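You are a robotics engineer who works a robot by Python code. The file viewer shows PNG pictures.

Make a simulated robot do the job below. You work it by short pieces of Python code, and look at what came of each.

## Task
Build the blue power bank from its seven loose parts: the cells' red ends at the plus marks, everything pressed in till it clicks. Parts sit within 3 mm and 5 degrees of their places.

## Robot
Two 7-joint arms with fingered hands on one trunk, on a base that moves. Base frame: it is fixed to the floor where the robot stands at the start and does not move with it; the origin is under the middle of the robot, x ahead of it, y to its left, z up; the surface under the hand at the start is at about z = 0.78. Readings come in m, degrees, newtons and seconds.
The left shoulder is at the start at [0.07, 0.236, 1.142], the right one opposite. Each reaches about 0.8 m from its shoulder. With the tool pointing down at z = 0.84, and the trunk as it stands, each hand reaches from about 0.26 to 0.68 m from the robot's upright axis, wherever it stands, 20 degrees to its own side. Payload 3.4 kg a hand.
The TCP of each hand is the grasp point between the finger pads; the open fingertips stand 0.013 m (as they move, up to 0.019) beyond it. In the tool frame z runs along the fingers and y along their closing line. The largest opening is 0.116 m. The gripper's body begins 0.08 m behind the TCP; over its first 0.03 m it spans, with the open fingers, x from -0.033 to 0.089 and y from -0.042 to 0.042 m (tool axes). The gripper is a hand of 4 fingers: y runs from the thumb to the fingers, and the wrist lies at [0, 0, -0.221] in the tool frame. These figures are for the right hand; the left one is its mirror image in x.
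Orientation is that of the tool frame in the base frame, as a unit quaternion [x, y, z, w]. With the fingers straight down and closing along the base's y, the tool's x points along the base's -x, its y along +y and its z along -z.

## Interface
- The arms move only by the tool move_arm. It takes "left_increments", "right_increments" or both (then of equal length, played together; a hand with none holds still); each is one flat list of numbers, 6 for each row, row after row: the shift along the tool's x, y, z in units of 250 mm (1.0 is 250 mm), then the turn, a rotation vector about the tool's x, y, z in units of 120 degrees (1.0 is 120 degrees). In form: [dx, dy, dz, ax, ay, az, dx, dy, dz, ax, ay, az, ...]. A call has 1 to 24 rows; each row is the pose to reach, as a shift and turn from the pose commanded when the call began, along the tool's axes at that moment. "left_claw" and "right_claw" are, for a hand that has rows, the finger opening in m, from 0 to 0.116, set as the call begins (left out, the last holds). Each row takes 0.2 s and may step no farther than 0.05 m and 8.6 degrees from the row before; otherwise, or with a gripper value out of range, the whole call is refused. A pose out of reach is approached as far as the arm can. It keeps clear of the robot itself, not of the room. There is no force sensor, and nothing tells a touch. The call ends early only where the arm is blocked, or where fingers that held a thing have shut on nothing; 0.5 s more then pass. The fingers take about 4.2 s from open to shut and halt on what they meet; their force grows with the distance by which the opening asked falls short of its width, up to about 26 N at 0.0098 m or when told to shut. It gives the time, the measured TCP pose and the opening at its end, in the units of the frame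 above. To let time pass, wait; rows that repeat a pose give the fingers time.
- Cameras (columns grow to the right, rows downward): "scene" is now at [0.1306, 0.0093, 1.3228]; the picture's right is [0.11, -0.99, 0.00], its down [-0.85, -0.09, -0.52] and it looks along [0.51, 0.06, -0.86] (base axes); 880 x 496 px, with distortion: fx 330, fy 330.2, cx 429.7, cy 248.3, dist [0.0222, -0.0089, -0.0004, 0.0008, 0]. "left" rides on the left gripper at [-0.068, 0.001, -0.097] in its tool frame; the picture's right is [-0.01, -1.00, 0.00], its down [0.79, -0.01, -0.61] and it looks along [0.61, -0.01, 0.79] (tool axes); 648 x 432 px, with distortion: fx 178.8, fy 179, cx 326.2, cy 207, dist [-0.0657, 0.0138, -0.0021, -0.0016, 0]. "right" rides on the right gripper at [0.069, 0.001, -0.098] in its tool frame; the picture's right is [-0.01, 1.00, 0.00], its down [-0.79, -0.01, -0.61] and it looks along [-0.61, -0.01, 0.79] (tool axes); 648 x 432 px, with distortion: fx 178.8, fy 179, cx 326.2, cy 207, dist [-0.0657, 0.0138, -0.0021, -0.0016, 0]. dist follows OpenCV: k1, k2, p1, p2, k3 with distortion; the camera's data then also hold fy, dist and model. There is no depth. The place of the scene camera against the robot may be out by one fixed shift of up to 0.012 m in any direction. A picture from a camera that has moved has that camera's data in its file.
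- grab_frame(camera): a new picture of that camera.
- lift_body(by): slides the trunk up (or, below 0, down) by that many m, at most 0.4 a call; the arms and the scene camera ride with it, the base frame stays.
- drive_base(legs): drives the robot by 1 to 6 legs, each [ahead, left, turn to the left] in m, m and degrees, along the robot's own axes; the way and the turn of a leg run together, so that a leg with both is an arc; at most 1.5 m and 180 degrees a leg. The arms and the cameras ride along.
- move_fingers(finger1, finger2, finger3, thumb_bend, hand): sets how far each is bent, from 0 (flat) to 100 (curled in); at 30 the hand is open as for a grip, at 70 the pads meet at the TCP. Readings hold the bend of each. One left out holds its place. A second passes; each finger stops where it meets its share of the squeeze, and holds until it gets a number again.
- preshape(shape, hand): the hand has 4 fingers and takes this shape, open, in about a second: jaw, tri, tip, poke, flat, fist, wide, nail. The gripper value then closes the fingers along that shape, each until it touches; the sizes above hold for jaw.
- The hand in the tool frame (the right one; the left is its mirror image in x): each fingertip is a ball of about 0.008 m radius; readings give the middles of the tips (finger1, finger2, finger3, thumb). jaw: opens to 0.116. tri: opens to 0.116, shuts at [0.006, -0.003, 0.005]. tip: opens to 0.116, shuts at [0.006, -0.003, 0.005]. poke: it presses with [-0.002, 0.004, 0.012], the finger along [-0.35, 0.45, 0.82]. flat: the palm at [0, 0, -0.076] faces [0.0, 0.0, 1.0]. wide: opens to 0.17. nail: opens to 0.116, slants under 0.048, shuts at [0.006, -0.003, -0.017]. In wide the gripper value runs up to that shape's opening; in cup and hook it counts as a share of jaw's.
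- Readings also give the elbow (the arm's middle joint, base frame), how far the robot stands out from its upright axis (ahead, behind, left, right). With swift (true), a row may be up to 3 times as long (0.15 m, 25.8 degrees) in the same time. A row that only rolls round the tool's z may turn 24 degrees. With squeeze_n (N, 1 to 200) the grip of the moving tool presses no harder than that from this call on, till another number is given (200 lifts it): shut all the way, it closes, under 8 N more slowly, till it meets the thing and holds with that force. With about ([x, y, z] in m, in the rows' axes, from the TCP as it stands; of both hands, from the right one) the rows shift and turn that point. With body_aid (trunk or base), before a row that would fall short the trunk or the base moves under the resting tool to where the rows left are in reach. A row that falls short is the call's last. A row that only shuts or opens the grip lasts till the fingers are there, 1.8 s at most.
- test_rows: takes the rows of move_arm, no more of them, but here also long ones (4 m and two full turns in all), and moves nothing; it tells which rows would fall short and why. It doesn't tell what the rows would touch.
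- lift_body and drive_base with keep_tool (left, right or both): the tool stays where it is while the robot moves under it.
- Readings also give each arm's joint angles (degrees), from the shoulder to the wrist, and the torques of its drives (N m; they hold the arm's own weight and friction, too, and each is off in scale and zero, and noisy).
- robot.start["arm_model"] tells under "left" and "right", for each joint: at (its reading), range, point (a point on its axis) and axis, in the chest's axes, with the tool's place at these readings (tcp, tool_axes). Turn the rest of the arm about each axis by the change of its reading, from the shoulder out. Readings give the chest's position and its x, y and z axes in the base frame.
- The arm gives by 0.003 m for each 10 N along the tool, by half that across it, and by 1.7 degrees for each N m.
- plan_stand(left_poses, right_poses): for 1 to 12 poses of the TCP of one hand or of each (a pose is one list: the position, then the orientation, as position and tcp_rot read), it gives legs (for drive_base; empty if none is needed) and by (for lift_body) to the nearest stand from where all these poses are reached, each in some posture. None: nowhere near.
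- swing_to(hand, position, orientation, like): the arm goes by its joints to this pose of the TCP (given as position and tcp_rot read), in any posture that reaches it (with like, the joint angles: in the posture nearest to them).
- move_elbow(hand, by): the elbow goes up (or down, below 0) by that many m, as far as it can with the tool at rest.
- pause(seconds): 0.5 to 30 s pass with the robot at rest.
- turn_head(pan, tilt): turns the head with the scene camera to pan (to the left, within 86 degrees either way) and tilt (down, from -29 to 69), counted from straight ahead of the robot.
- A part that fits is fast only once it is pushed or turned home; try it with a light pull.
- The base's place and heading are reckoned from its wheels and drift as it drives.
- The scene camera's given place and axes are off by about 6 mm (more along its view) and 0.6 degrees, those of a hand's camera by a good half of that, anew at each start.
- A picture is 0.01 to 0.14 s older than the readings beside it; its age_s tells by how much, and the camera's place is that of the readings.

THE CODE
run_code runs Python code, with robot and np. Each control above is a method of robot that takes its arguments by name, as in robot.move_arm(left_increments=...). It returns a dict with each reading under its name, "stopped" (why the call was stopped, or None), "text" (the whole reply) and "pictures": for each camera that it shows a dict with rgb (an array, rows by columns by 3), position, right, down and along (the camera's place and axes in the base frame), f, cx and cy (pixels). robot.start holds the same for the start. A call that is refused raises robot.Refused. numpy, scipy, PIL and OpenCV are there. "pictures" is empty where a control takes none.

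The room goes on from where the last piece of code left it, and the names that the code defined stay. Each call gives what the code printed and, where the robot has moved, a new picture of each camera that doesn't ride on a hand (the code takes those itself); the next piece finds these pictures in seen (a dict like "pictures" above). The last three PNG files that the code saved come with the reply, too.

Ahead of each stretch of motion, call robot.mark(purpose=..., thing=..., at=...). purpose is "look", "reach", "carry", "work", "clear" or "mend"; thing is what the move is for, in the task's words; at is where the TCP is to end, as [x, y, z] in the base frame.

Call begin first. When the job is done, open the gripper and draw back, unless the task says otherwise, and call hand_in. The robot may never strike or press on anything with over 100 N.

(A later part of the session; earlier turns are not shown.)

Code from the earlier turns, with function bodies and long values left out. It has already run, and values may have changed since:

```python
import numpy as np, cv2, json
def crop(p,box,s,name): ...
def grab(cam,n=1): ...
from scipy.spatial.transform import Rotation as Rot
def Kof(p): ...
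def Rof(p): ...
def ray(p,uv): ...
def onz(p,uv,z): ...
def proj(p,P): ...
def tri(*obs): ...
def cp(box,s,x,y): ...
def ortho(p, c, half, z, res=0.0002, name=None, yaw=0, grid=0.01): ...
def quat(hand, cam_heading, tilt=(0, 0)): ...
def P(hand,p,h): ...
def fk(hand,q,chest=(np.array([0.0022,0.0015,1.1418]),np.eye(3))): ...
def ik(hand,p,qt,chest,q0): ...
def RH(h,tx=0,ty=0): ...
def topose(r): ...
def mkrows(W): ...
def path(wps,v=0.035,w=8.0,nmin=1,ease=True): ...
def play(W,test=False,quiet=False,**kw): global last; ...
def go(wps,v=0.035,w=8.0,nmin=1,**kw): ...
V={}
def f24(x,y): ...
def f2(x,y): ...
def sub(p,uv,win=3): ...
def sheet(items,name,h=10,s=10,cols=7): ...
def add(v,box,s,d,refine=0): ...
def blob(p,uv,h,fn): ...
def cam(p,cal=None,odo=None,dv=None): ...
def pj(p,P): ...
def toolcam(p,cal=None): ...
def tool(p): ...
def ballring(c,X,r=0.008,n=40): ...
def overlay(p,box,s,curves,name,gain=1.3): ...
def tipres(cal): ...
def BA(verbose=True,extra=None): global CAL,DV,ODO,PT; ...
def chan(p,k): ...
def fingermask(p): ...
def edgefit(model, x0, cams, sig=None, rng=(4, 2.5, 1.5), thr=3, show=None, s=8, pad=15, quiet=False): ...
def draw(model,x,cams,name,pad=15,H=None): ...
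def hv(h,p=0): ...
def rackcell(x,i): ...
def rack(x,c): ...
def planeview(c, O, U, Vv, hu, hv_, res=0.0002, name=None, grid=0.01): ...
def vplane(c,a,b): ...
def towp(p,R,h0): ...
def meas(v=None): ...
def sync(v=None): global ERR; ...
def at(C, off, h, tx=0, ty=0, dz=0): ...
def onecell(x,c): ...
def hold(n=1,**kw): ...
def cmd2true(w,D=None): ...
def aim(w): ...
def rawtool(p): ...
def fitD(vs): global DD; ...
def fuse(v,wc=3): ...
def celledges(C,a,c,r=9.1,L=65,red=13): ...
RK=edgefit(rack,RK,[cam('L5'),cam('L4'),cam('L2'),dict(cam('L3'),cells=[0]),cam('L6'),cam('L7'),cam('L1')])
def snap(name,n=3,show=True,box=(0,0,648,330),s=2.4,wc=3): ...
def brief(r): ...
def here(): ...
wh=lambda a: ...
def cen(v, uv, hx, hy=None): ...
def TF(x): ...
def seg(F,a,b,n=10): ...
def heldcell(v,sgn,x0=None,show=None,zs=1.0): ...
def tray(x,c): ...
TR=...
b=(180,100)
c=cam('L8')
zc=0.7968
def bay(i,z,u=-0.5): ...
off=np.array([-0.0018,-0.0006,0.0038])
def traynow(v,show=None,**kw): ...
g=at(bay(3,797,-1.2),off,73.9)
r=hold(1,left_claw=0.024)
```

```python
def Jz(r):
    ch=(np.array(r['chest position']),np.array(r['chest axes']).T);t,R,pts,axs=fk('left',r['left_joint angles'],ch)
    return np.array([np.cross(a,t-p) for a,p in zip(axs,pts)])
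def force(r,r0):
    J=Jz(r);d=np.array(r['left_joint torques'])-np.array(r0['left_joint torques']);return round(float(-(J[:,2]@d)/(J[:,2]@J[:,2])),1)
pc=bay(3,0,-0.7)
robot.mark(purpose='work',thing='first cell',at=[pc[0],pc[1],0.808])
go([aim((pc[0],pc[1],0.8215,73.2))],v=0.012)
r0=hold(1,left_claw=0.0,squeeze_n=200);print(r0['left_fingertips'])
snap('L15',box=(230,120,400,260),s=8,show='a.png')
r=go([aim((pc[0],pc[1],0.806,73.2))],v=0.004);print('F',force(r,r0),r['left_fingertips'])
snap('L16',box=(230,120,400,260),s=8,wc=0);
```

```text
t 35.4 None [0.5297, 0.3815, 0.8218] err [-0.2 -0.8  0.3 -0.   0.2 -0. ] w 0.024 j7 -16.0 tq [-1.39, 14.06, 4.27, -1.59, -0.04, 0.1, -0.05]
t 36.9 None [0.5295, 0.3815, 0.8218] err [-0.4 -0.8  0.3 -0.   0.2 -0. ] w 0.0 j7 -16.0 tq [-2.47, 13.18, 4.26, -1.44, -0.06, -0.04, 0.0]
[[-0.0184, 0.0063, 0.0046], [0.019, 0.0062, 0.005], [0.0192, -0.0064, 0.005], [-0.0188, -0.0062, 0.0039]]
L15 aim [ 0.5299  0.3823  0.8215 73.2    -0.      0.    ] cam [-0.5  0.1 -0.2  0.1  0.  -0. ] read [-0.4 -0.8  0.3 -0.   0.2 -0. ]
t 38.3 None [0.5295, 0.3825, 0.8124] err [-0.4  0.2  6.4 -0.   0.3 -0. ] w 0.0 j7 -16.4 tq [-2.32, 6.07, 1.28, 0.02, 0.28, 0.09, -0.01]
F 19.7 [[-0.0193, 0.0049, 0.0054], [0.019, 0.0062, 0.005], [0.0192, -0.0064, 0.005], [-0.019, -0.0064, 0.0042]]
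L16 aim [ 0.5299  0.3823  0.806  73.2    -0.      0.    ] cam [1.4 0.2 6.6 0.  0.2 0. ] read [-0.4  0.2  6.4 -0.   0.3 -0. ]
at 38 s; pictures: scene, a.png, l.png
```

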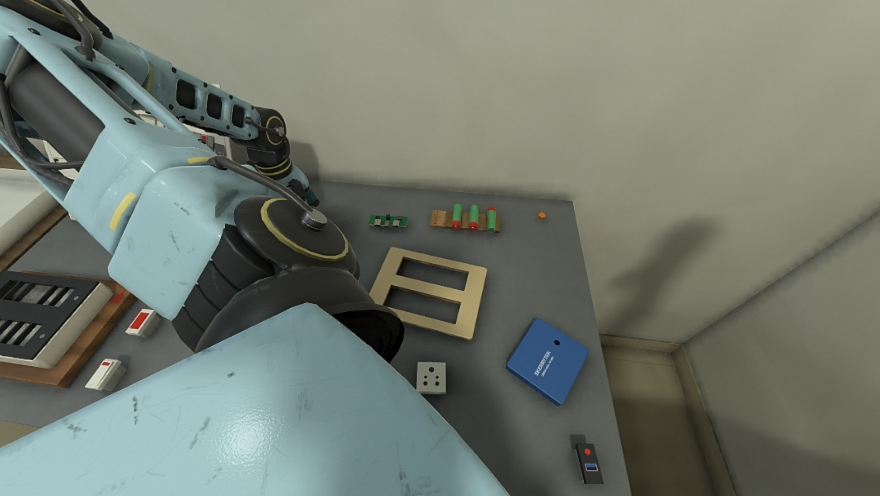

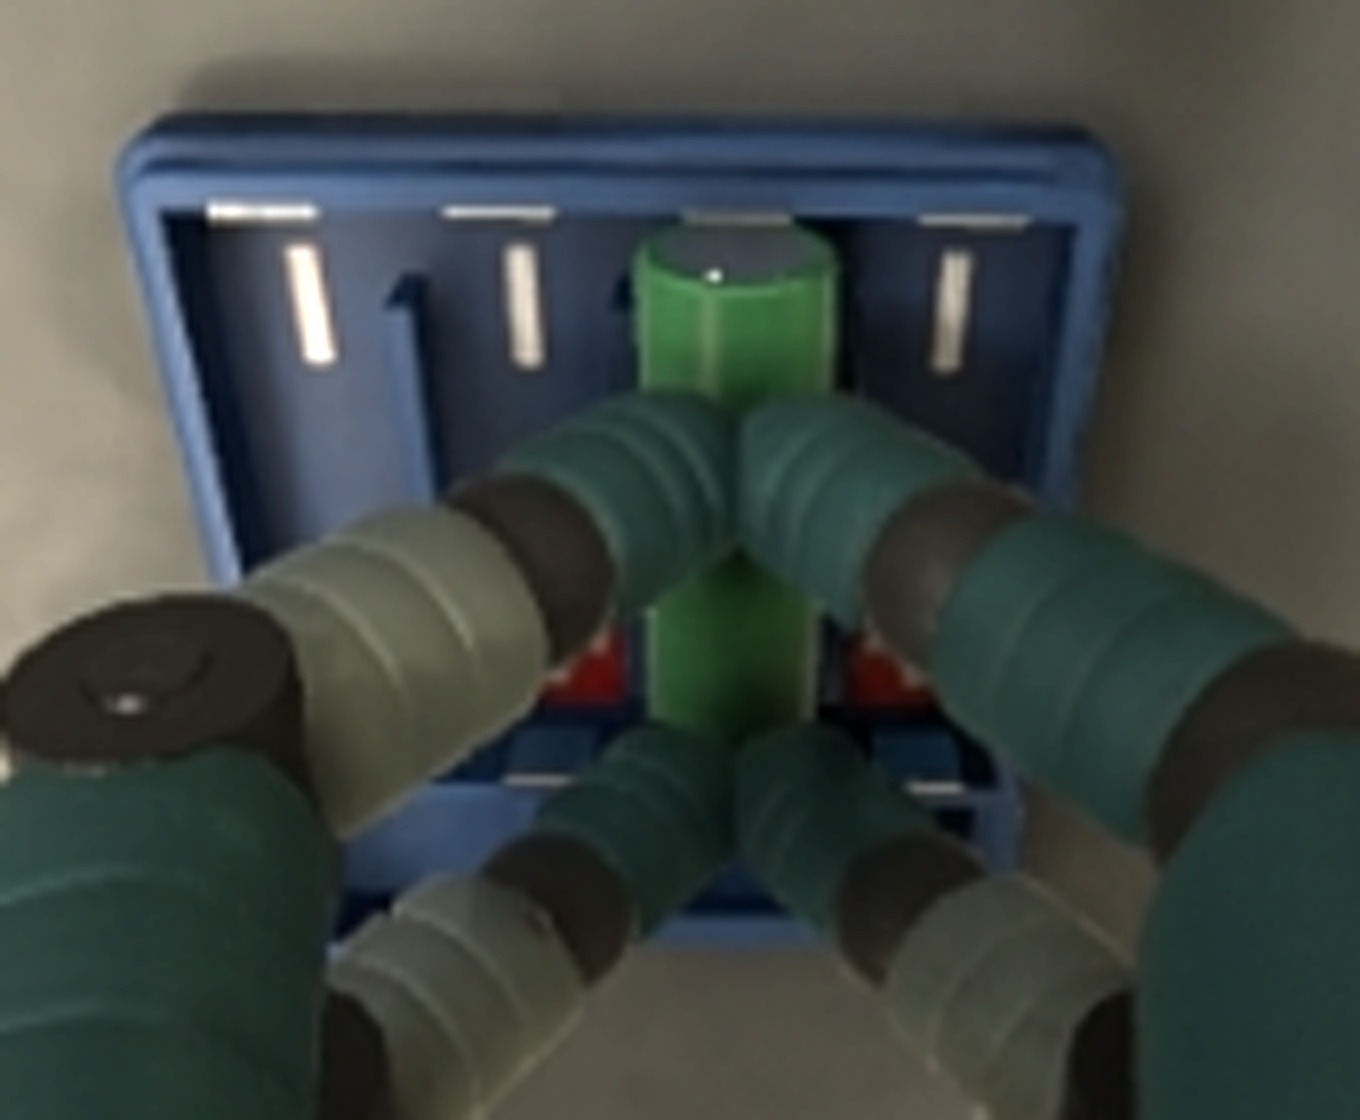

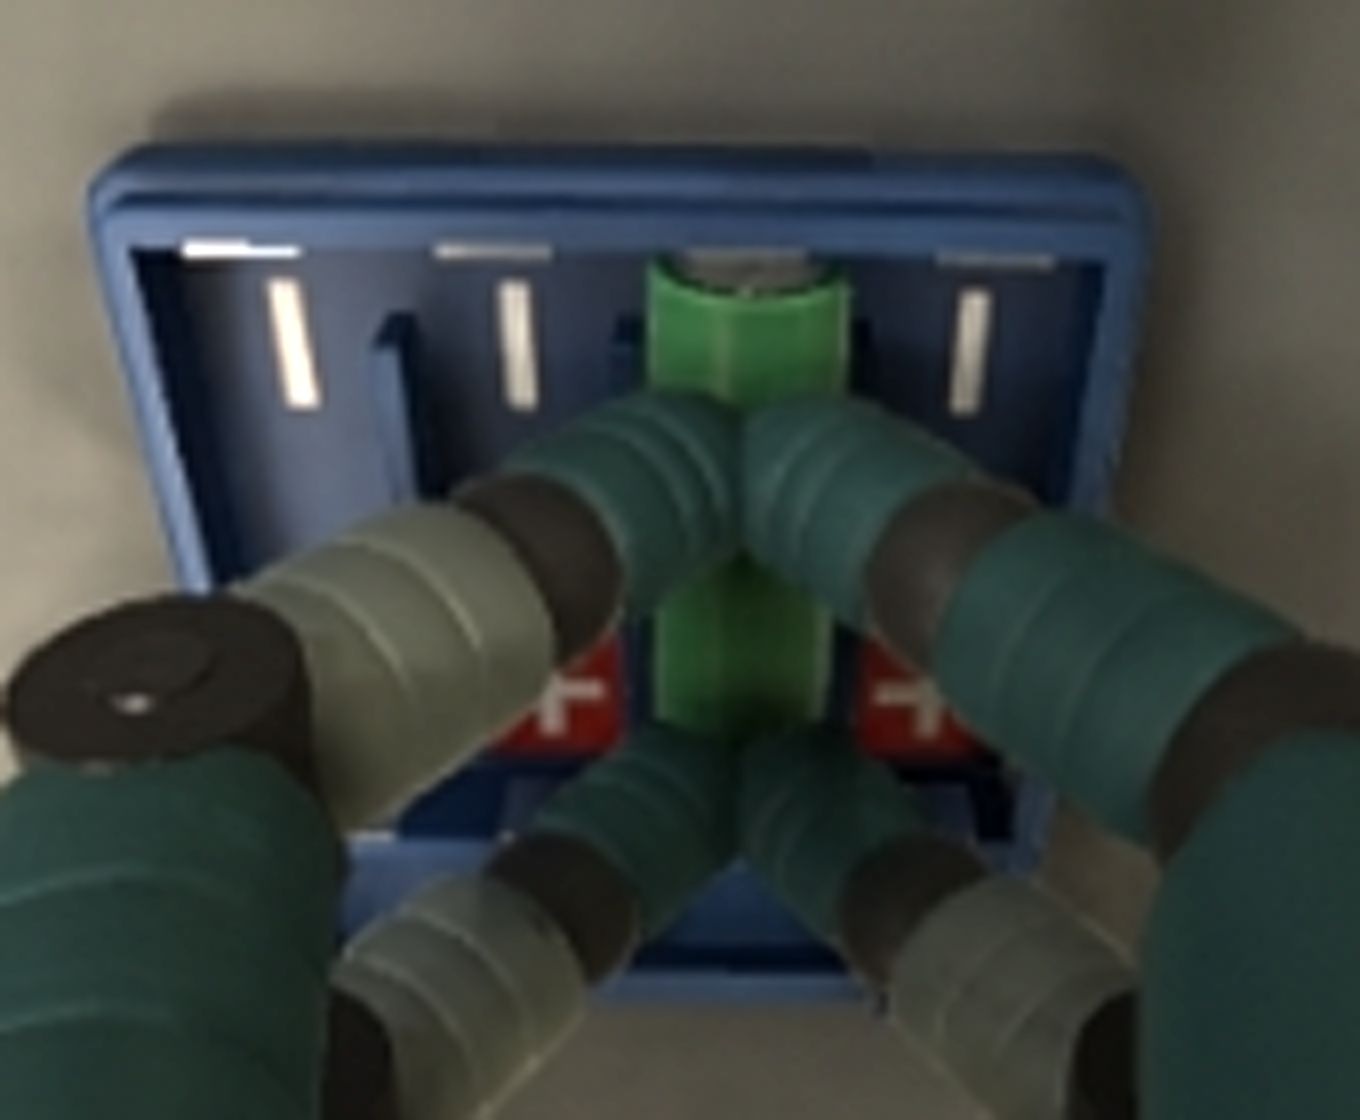

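```python
def relcam(v,show=None,**kw):
    # correct the view's pose on the tray's edges
    c=dict(cam(v),**kw)
    def m(x,c):
        t=TR.copy();t[:3]=x[:3];t[[3,9,12]]+=x[3];return tray(t,c)
    x=edgefit(m,[*TR[:3],0],[c],rng=(3,2,1.2),thr=8,show=show,quiet=True)
    d=x[:3]-TR[:3];print(v,'tray seen shifted u,v,h,z',np.round([d[:2]@hv(TR[2])[:2],d[:2]@hv(TR[2]+90)[:2],d[2],x[3]],2))
    Z=Rot.from_euler('z',-d[2],degrees=True);q=dict(cam(v))
    q['position']=Z.apply(c['position']-np.r_[x[:2],x[3]]/1000)+np.r_[TR[:2],0]/1000
    for k in('right','down','along'): q[k]=Z.apply(c[k])
    q['shift']=x
    return q
def totray(Pw): 
    d=(np.array(Pw)-np.r_[TR[:2],0]/1000)*1000;return np.array([d@hv(TR[2]),d@hv(TR[2]+90),d[2]])
b=(230,120);RC={}
for v,top,l,r_ in (('L14',(738,375),(623,345),(856,345)),('L15',(735,287),(636,265),(838,268)),('L16',(748,306),(647,280),(851,285))):
    c=RC[v]=relcam(v,parts='wm',bays=[0,1,3])
    for z in (789,792,795,798,800):
        print('  zc',z,'end u',totray(onz(c,cp(b,8,*top),(z+8.5)/1000))[0].round(1),'dia',np.round(1000*np.linalg.norm(onz(c,cp(b,8,*l),z/1000)-onz(c,cp(b,8,*r_),z/1000)),2))
```

```text
L14 tray seen shifted u,v,h,z [ 1.14 -0.18 -0.33  0.07]
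  zc 789 end u -29.6 dia 19.73
  zc 792 end u -30.9 dia 19.21
  zc 795 end u -32.3 dia 18.69
  zc 798 end u -33.7 dia 18.17
  zc 800 end u -34.6 dia 17.83
L15 tray seen shifted u,v,h,z [ 1.   -0.22 -0.21  0.01]
  zc 789 end u -30.1 dia 19.5
  zc 792 end u -31.3 dia 19.07
  zc 795 end u -32.5 dia 18.63
  zc 798 end u -33.6 dia 18.2
  zc 800 end u -34.4 dia 17.91
L16 tray seen shifted u,v,h,z [ 0.53  1.13 -0.38  0.81]
  zc 789 end u -32.4 dia 18.39
  zc 792 end u -33.6 dia 17.95
  zc 795 end u -34.8 dia 17.51
  zc 798 end u -36.0 dia 17.07
  zc 800 end u -36.8 dia 16.77
at 38 s; pictures: none, as the robot has not moved
```

```python
r=go([aim((pc[0],pc[1],0.802,73.2))],v=0.003);print('F',force(r,r0),r['left_fingertips'])
snap('L17',box=(230,120,400,260),s=8,wc=0)
RC['L17']=relcam('L17',parts='wm',bays=[0,1,3])
for v in RC: print(v,totray(RC[v]['position']))
```

```text
t 38.9 None [0.5295, 0.3825, 0.8123] err [-0.4  0.2 10.3 -0.1  0.3  0.1] w 0.0 j7 -16.7 tq [-2.64, 1.34, -0.97, 0.82, 0.41, 0.04, -0.03]
F 33.1 [[-0.0193, 0.0049, 0.0054], [0.019, 0.0062, 0.005], [0.0192, -0.0064, 0.005], [-0.019, -0.0064, 0.0042]]
L17 aim [ 0.5299  0.3823  0.802  73.2    -0.      0.    ] cam [ 0.7  1.4  9.3 -0.   0.3  0.1] read [-0.4  0.2 10.3 -0.1  0.3  0.1]
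L17 tray seen shifted u,v,h,z [ 0.05  0.65 -0.44  0.18]
L14 [-78.0377  11.1271 903.1173]
L15 [-79.3309  12.3259 923.5582]
L16 [-79.4316  10.8778 913.7629]
L17 [-79.5791  10.8121 913.53  ]
at 39 s; pictures: scene, l.png
```

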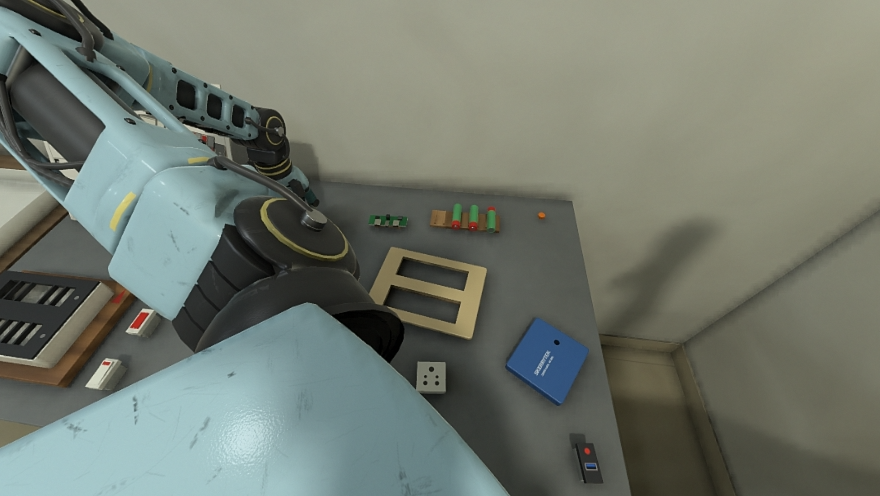

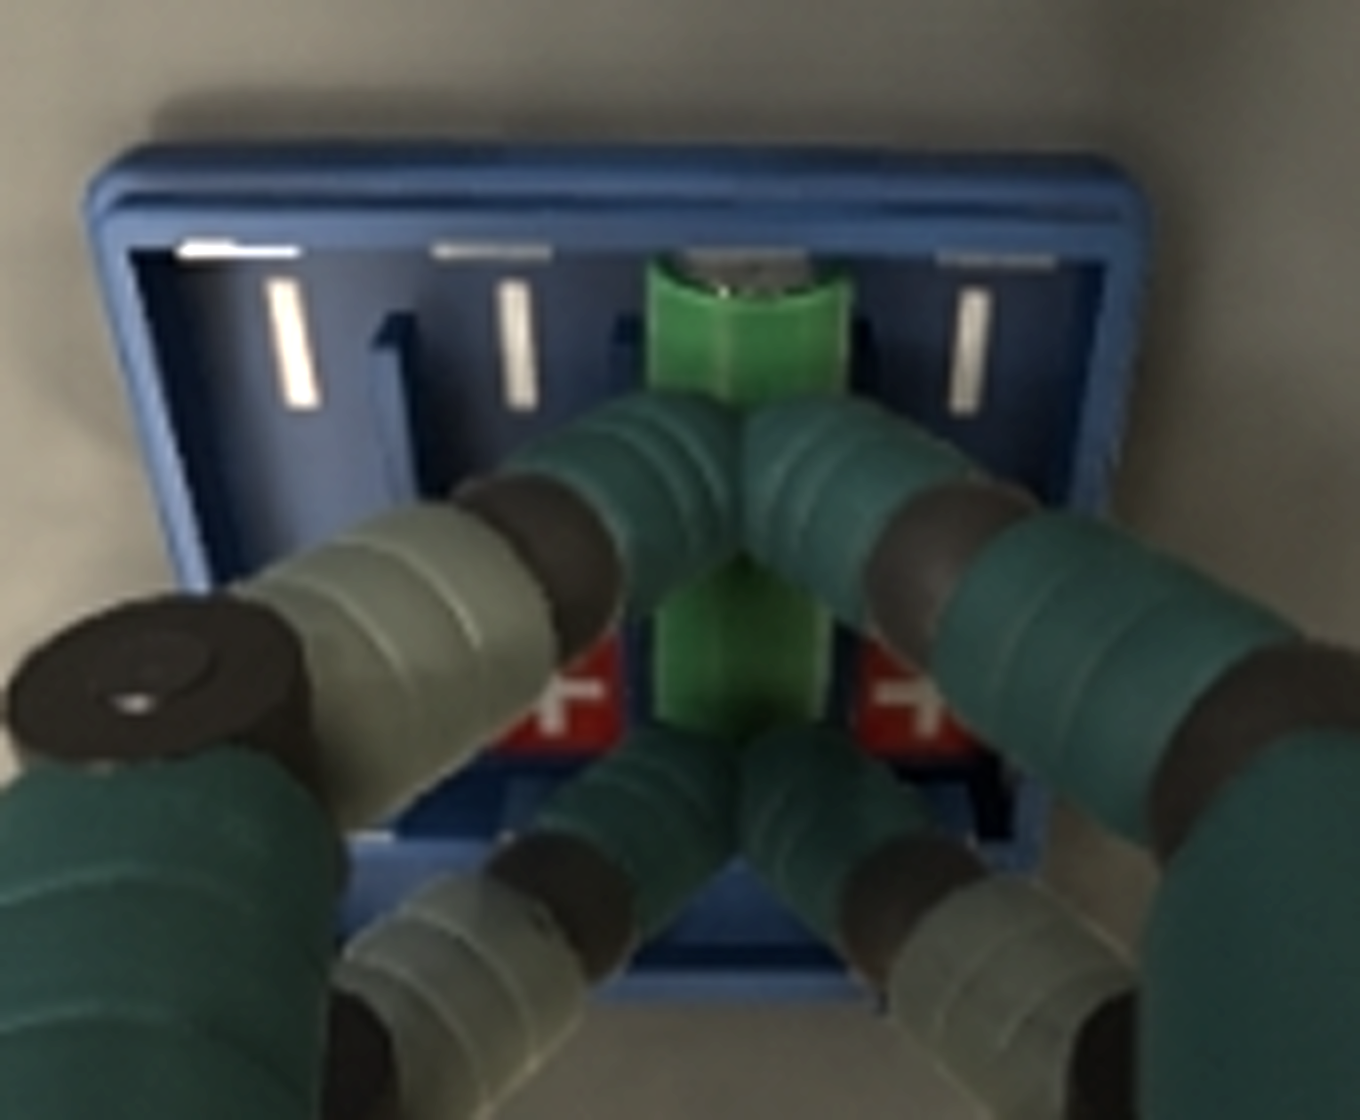

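```python
def cellgrip(i,tx=-3): 
    C=rackcell(RK,i)+hv(RK[3]+90)*0.0003-hv(RK[3])*0.0005;C[2]=0.7968
    return at(C,(0,0,0.0045),187.2,tx)
g=cellgrip(1)
robot.mark(purpose='reach',thing='second cell',at=list(g[:3]))
go([aim((pc[0]+.001,pc[1]-.002,0.826,76)),aim((0.553,0.335,0.85,125))],v=0.025,left_claw=0.022)
snap('L18',show='a.png',box=(200,0,420,200),s=6)
go([aim((0.615,0.15,0.853,176)),aim(g+[0,0,0.021,0,0,0])])
snap('L19',box=(180,100,470,280),s=5)
def cellnow(v,i,sg):
    x0=[*rackcell(RK,i)*1000,RK[3]+(0 if sg>0 else 180),0];x0[2]=796.8
    x=edgefit(onecell,x0,[cam(v)],sig=[9,9,.05,5,.05]);d=x[:3]-x0[:3];print('cell shift along, left',(d@hv(RK[3])).round(2),(d@hv(RK[3]+90)).round(2));return d
d=cellnow('L19',1,-1);cellnow('L5',0,1)
RC['L18']=relcam('L18',bays=[0,1])
x=edgefit(onecell,[*bay(3,790)*1000,253.1,0],[RC['L18'],RC['L17']],sig=[9,9,9,5,5],show='r.png');print(totray(x[:3]/1000))
```

```text
t 41.3 None [0.5517, 0.3351, 0.8502] err [-1.3  0.1  0.2  0.1 -0.3 -0.3] w 0.0221 j7 41.4 tq [0.46, 14.6, 4.71, -2.01, -0.14, 0.08, -0.02]
L18 aim [  0.553   0.335   0.85  125.      0.      0.   ] cam [ 0.9  0.1  0.4  0.2 -0.2 -0.1] read [-1.3  0.1  0.2  0.1 -0.3 -0.3]
t 44.3 None [0.6354, 0.0549, 0.8216] err [ 0.3 -0.8 -0.7 -0.2  0.1  0.1] w 0.0221 j7 145.0 tq [11.02, 11.36, 5.64, -1.67, 0.08, 0.0, -0.05]
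L19 aim [  0.6351   0.0557   0.8223 187.2     -3.      -0.    ] cam [-0.3 -1.6 -0.3 -0.2  0.1  0. ] read [ 0.3 -0.8 -0.7 -0.2  0.1  0.1]
fit [635.82  55.08 796.81 187.38  -0.01] sd [0.1  0.07 0.05 0.21 0.05] n [69] med 0.2
cell shift along, left 0.09 -0.21
fit [631.08  92.61 796.82   6.98   0.  ] sd [0.18 0.08 0.05 0.26 0.05] n [64] med 0.21
cell shift along, left 0.09 0.16
L18 tray seen shifted u,v,h,z [ 1.26  2.05 -0.17 -0.16]
fit [529.41 382.87 793.05 252.66  -0.03] sd [0.08 0.11 0.44 0.35 1.77] n [69, 12] med 0.22
[ -1.1056  10.5347 793.0532]
at 44 s; pictures: scene, a.png, l.png, r.png
```

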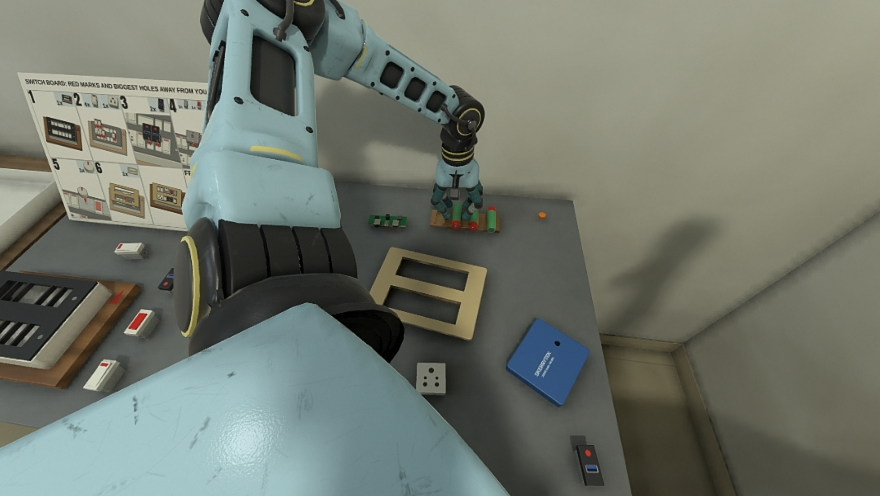

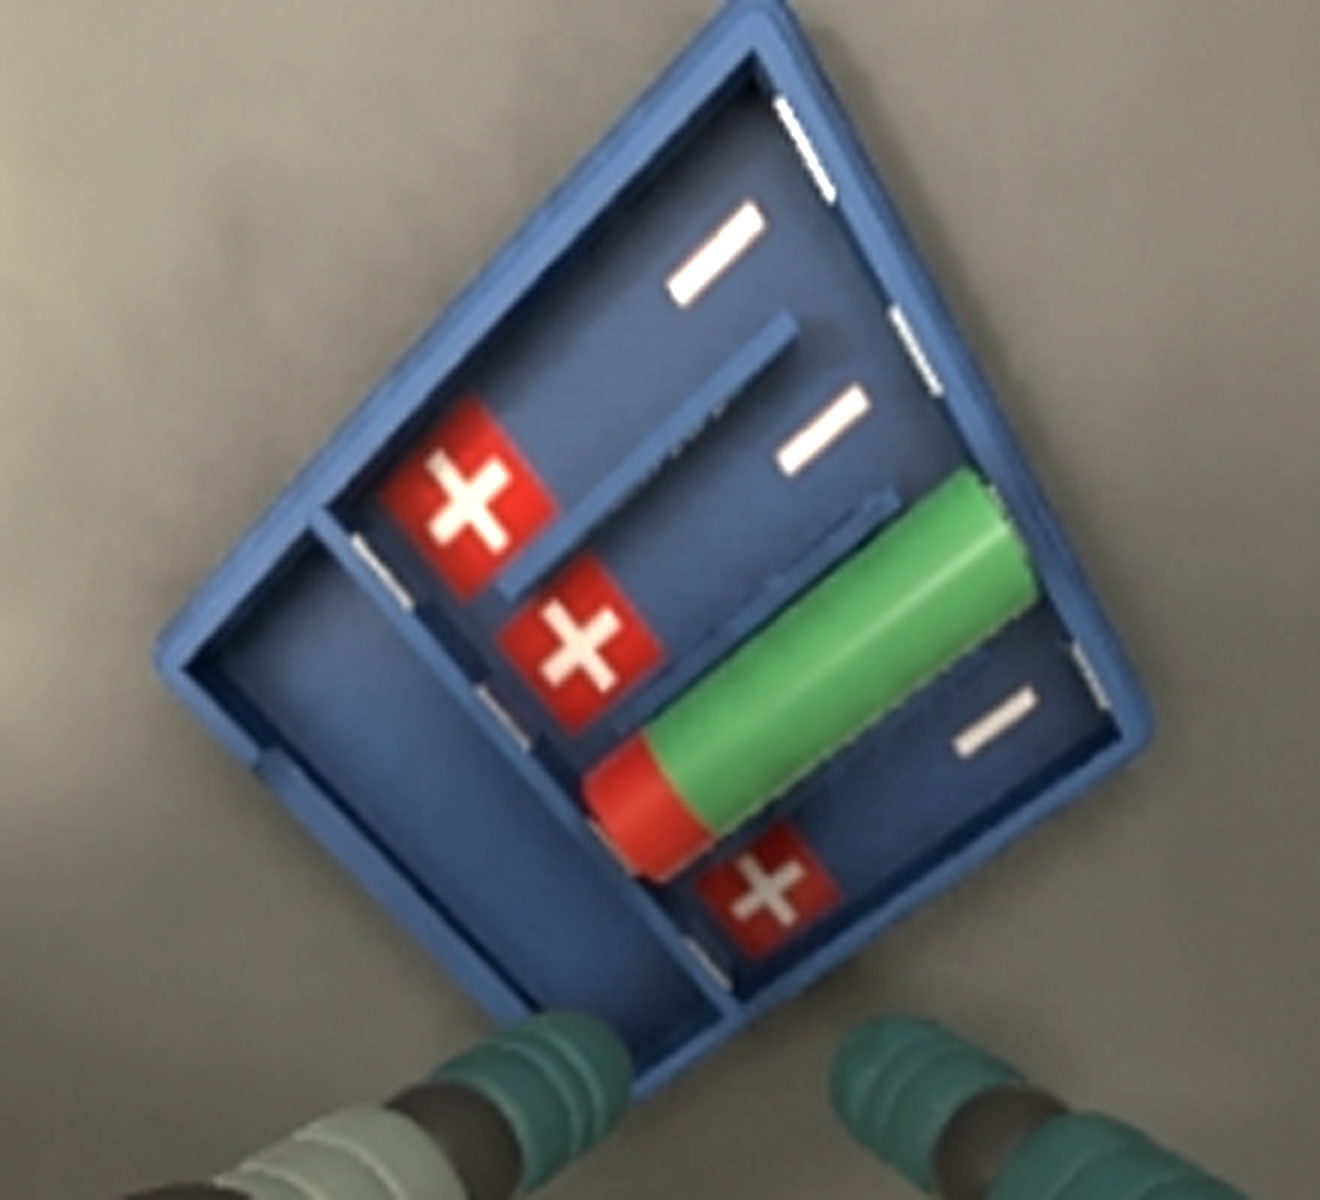

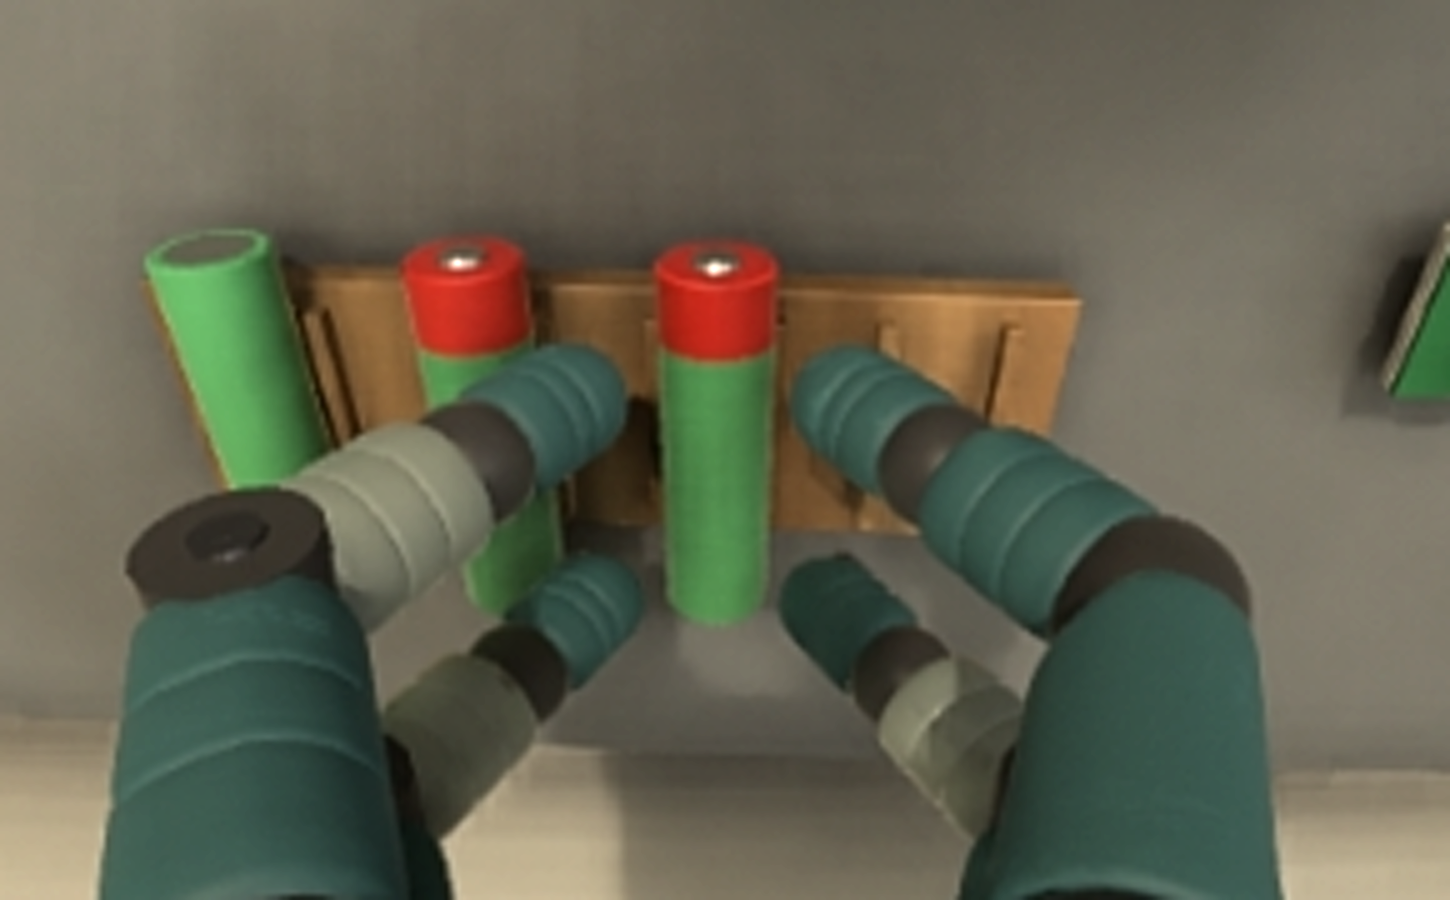

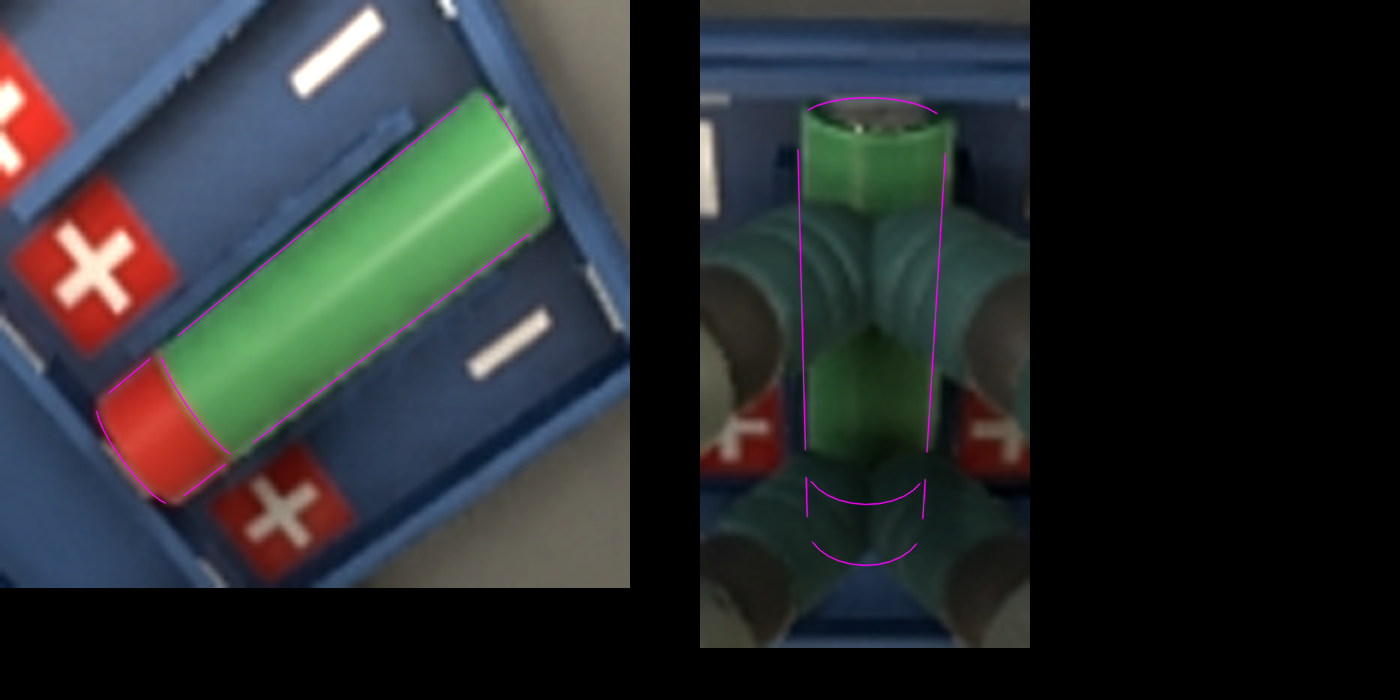

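```python
TR[:3]=RC['L18']['shift'][:3]
def pickcell(g,name,v):
    robot.mark(purpose='reach',thing=name,at=list(g[:3]))
    go([aim(g)],v=0.008)
    r=hold(1,left_claw=0.0,squeeze_n=8);print(r['left_fingertips'])
    snap(v,box=(180,100,470,280),s=5,show='a.png',wc=1)
    return r
g=cellgrip(1)+[0,0.0002,-0.0002,0,0,0]
pickcell(g,'second cell','L20')
HC=heldcell('L20',-1)
e=at(bay(2,815),(0,0,0.0038),253,-17)
play(path([aim(g+[0,0,0.02,0,0,0]),aim((0.60,0.16,0.852,198,-3)),aim((0.53,0.33,0.85,238,-12)),aim(e)],v=0.03),test=True)
```

```text
t 45.8 None [0.6342, 0.0559, 0.8026] err [-0.9 -0.   1.5 -0.2  0.1  0.2] w 0.0224 j7 144.9 tq [9.84, 10.54, 4.79, -1.12, 0.38, -0.19, 0.03]
t 47.0 None [0.6343, 0.0554, 0.8022] err [-0.8 -0.5  1.1 -0.2  0.1  0.2] w 0.0158 j7 144.8 tq [10.92, 9.87, 4.53, -0.71, 0.08, -0.21, 0.07]
[[-0.0191, 0.0142, 0.0038], [0.0182, 0.0135, 0.0051], [0.0195, -0.0155, 0.0038], [-0.0185, -0.0153, 0.004]]
L20 aim [  0.6351   0.0559   0.8011 187.2     -3.      -0.    ] cam [-0.3 -1.4  2.2 -0.3  0.1  0.1] read [-0.8 -0.5  1.1 -0.2  0.1  0.2]
fit [ 0.36 -0.82  4.83 -0.64 -0.5 ] sd [0.28 0.09 0.39 0.3  0.31] n [55] med 0.2
every row is in reach
left fingertips at the last pose, as now bent (base frame): [[0.517, 0.364, 0.819], [0.529, 0.4, 0.818], [0.502, 0.409, 0.81], [0.491, 0.372, 0.81]]
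at 47 s; pictures: scene, a.png
```

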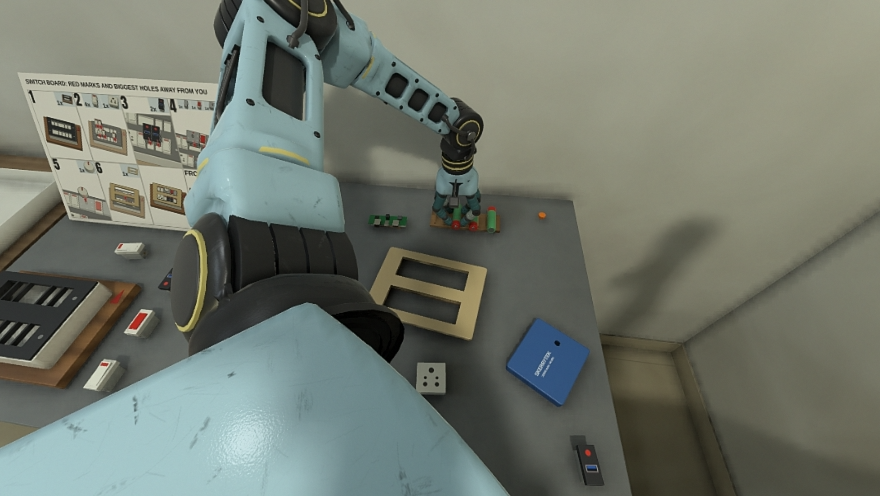

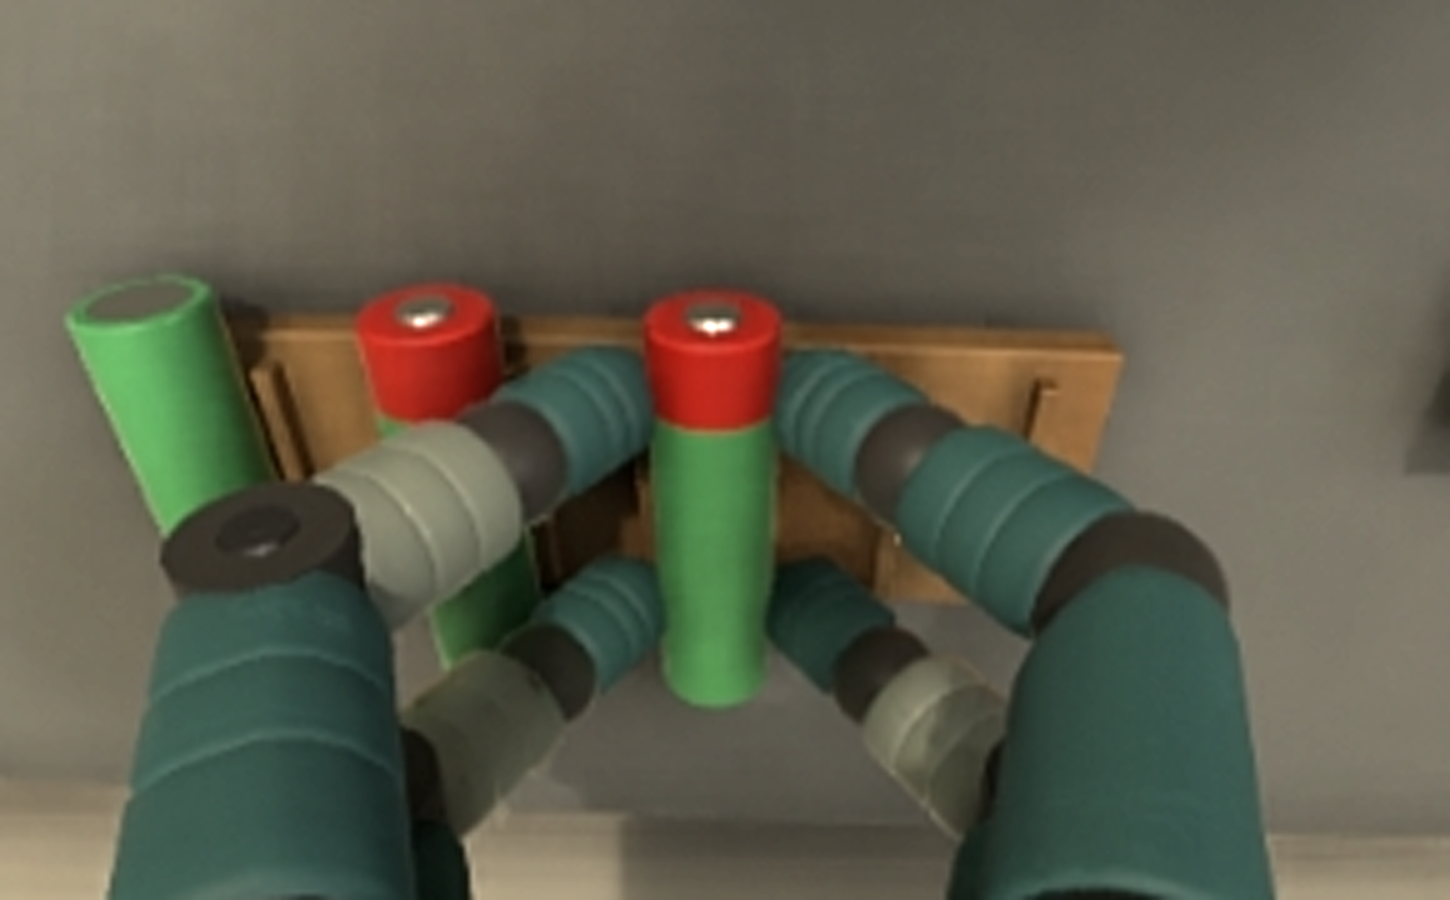

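```python
robot.mark(purpose='carry',thing='second cell',at=list(at(bay(2,802),(0,0,0.004),253,-17)[:3]))
r=go([aim(g+[0,0,0.012,0,0,0]),aim(g+[-0.002,0.003,0.024,0,0,0])],v=0.008,squeeze_n=7);print(r['left_fingertips'])
assert r['left_width']>0.012
snap('L21',show=False);HC=heldcell('L21',-1)
assert HC[2]<6.5
r=go([aim((0.60,0.16,0.852,198,-3)),aim((0.53,0.33,0.845,238,-12)),aim(at(bay(2,812),(0,0,0.004),253,-17))],v=0.03)
snap('L22',box=(220,110,420,270),s=7);HC=heldcell('L22',-1,show='a.png')
RC['L22']=relcam('L22','r.png',bays=[0,3],parts='wd')
```

```text
t 48.5 None [0.6325, 0.0579, 0.8255] err [-0.6 -1.   0.4 -0.3 -0.1  0. ] w 0.0145 j7 144.9 tq [12.43, 12.34, 5.12, -1.42, 0.05, 0.08, -0.05]
[[-0.0191, 0.0142, 0.0038], [0.0182, 0.0135, 0.0051], [0.0195, -0.0155, 0.0038], [-0.0185, -0.0153, 0.004]]
L21 aim [  0.6331   0.0589   0.8251 187.2     -3.      -0.    ] cam [-0.5 -1.5 -1.1 -0.2 -0.  -0.1] read [-0.6 -1.   0.4 -0.3 -0.1  0. ]
fit [ 0.32 -0.77  5.17 -1.05 -0.31] sd [0.28 0.08 0.39 0.24 0.3 ] n [56] med 0.19
t 51.8 None [0.5084, 0.3864, 0.816] err [-0.6 -0.8  0.2 -0.2  0.3  0.1] w 0.0145 j7 132.2 tq [-5.0, 12.26, 3.25, -1.3, 0.09, -0.22, 0.05]
L22 aim [  0.509    0.3872   0.8158 253.     -17.       0.    ] cam [ 0.4 -1.  -0.  -0.3  0.1  0.1] read [-0.6 -0.8  0.2 -0.2  0.3  0.1]
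fit [ 0.1  -0.72  4.97 -0.97 -0.12] sd [0.36 0.09 0.46 0.26 0.33] n [57] med 0.23
L22 tray seen shifted u,v,h,z [-0.6  -0.56  0.34  0.26]
at 52 s; pictures: scene, l.png, a.png, r.png
```

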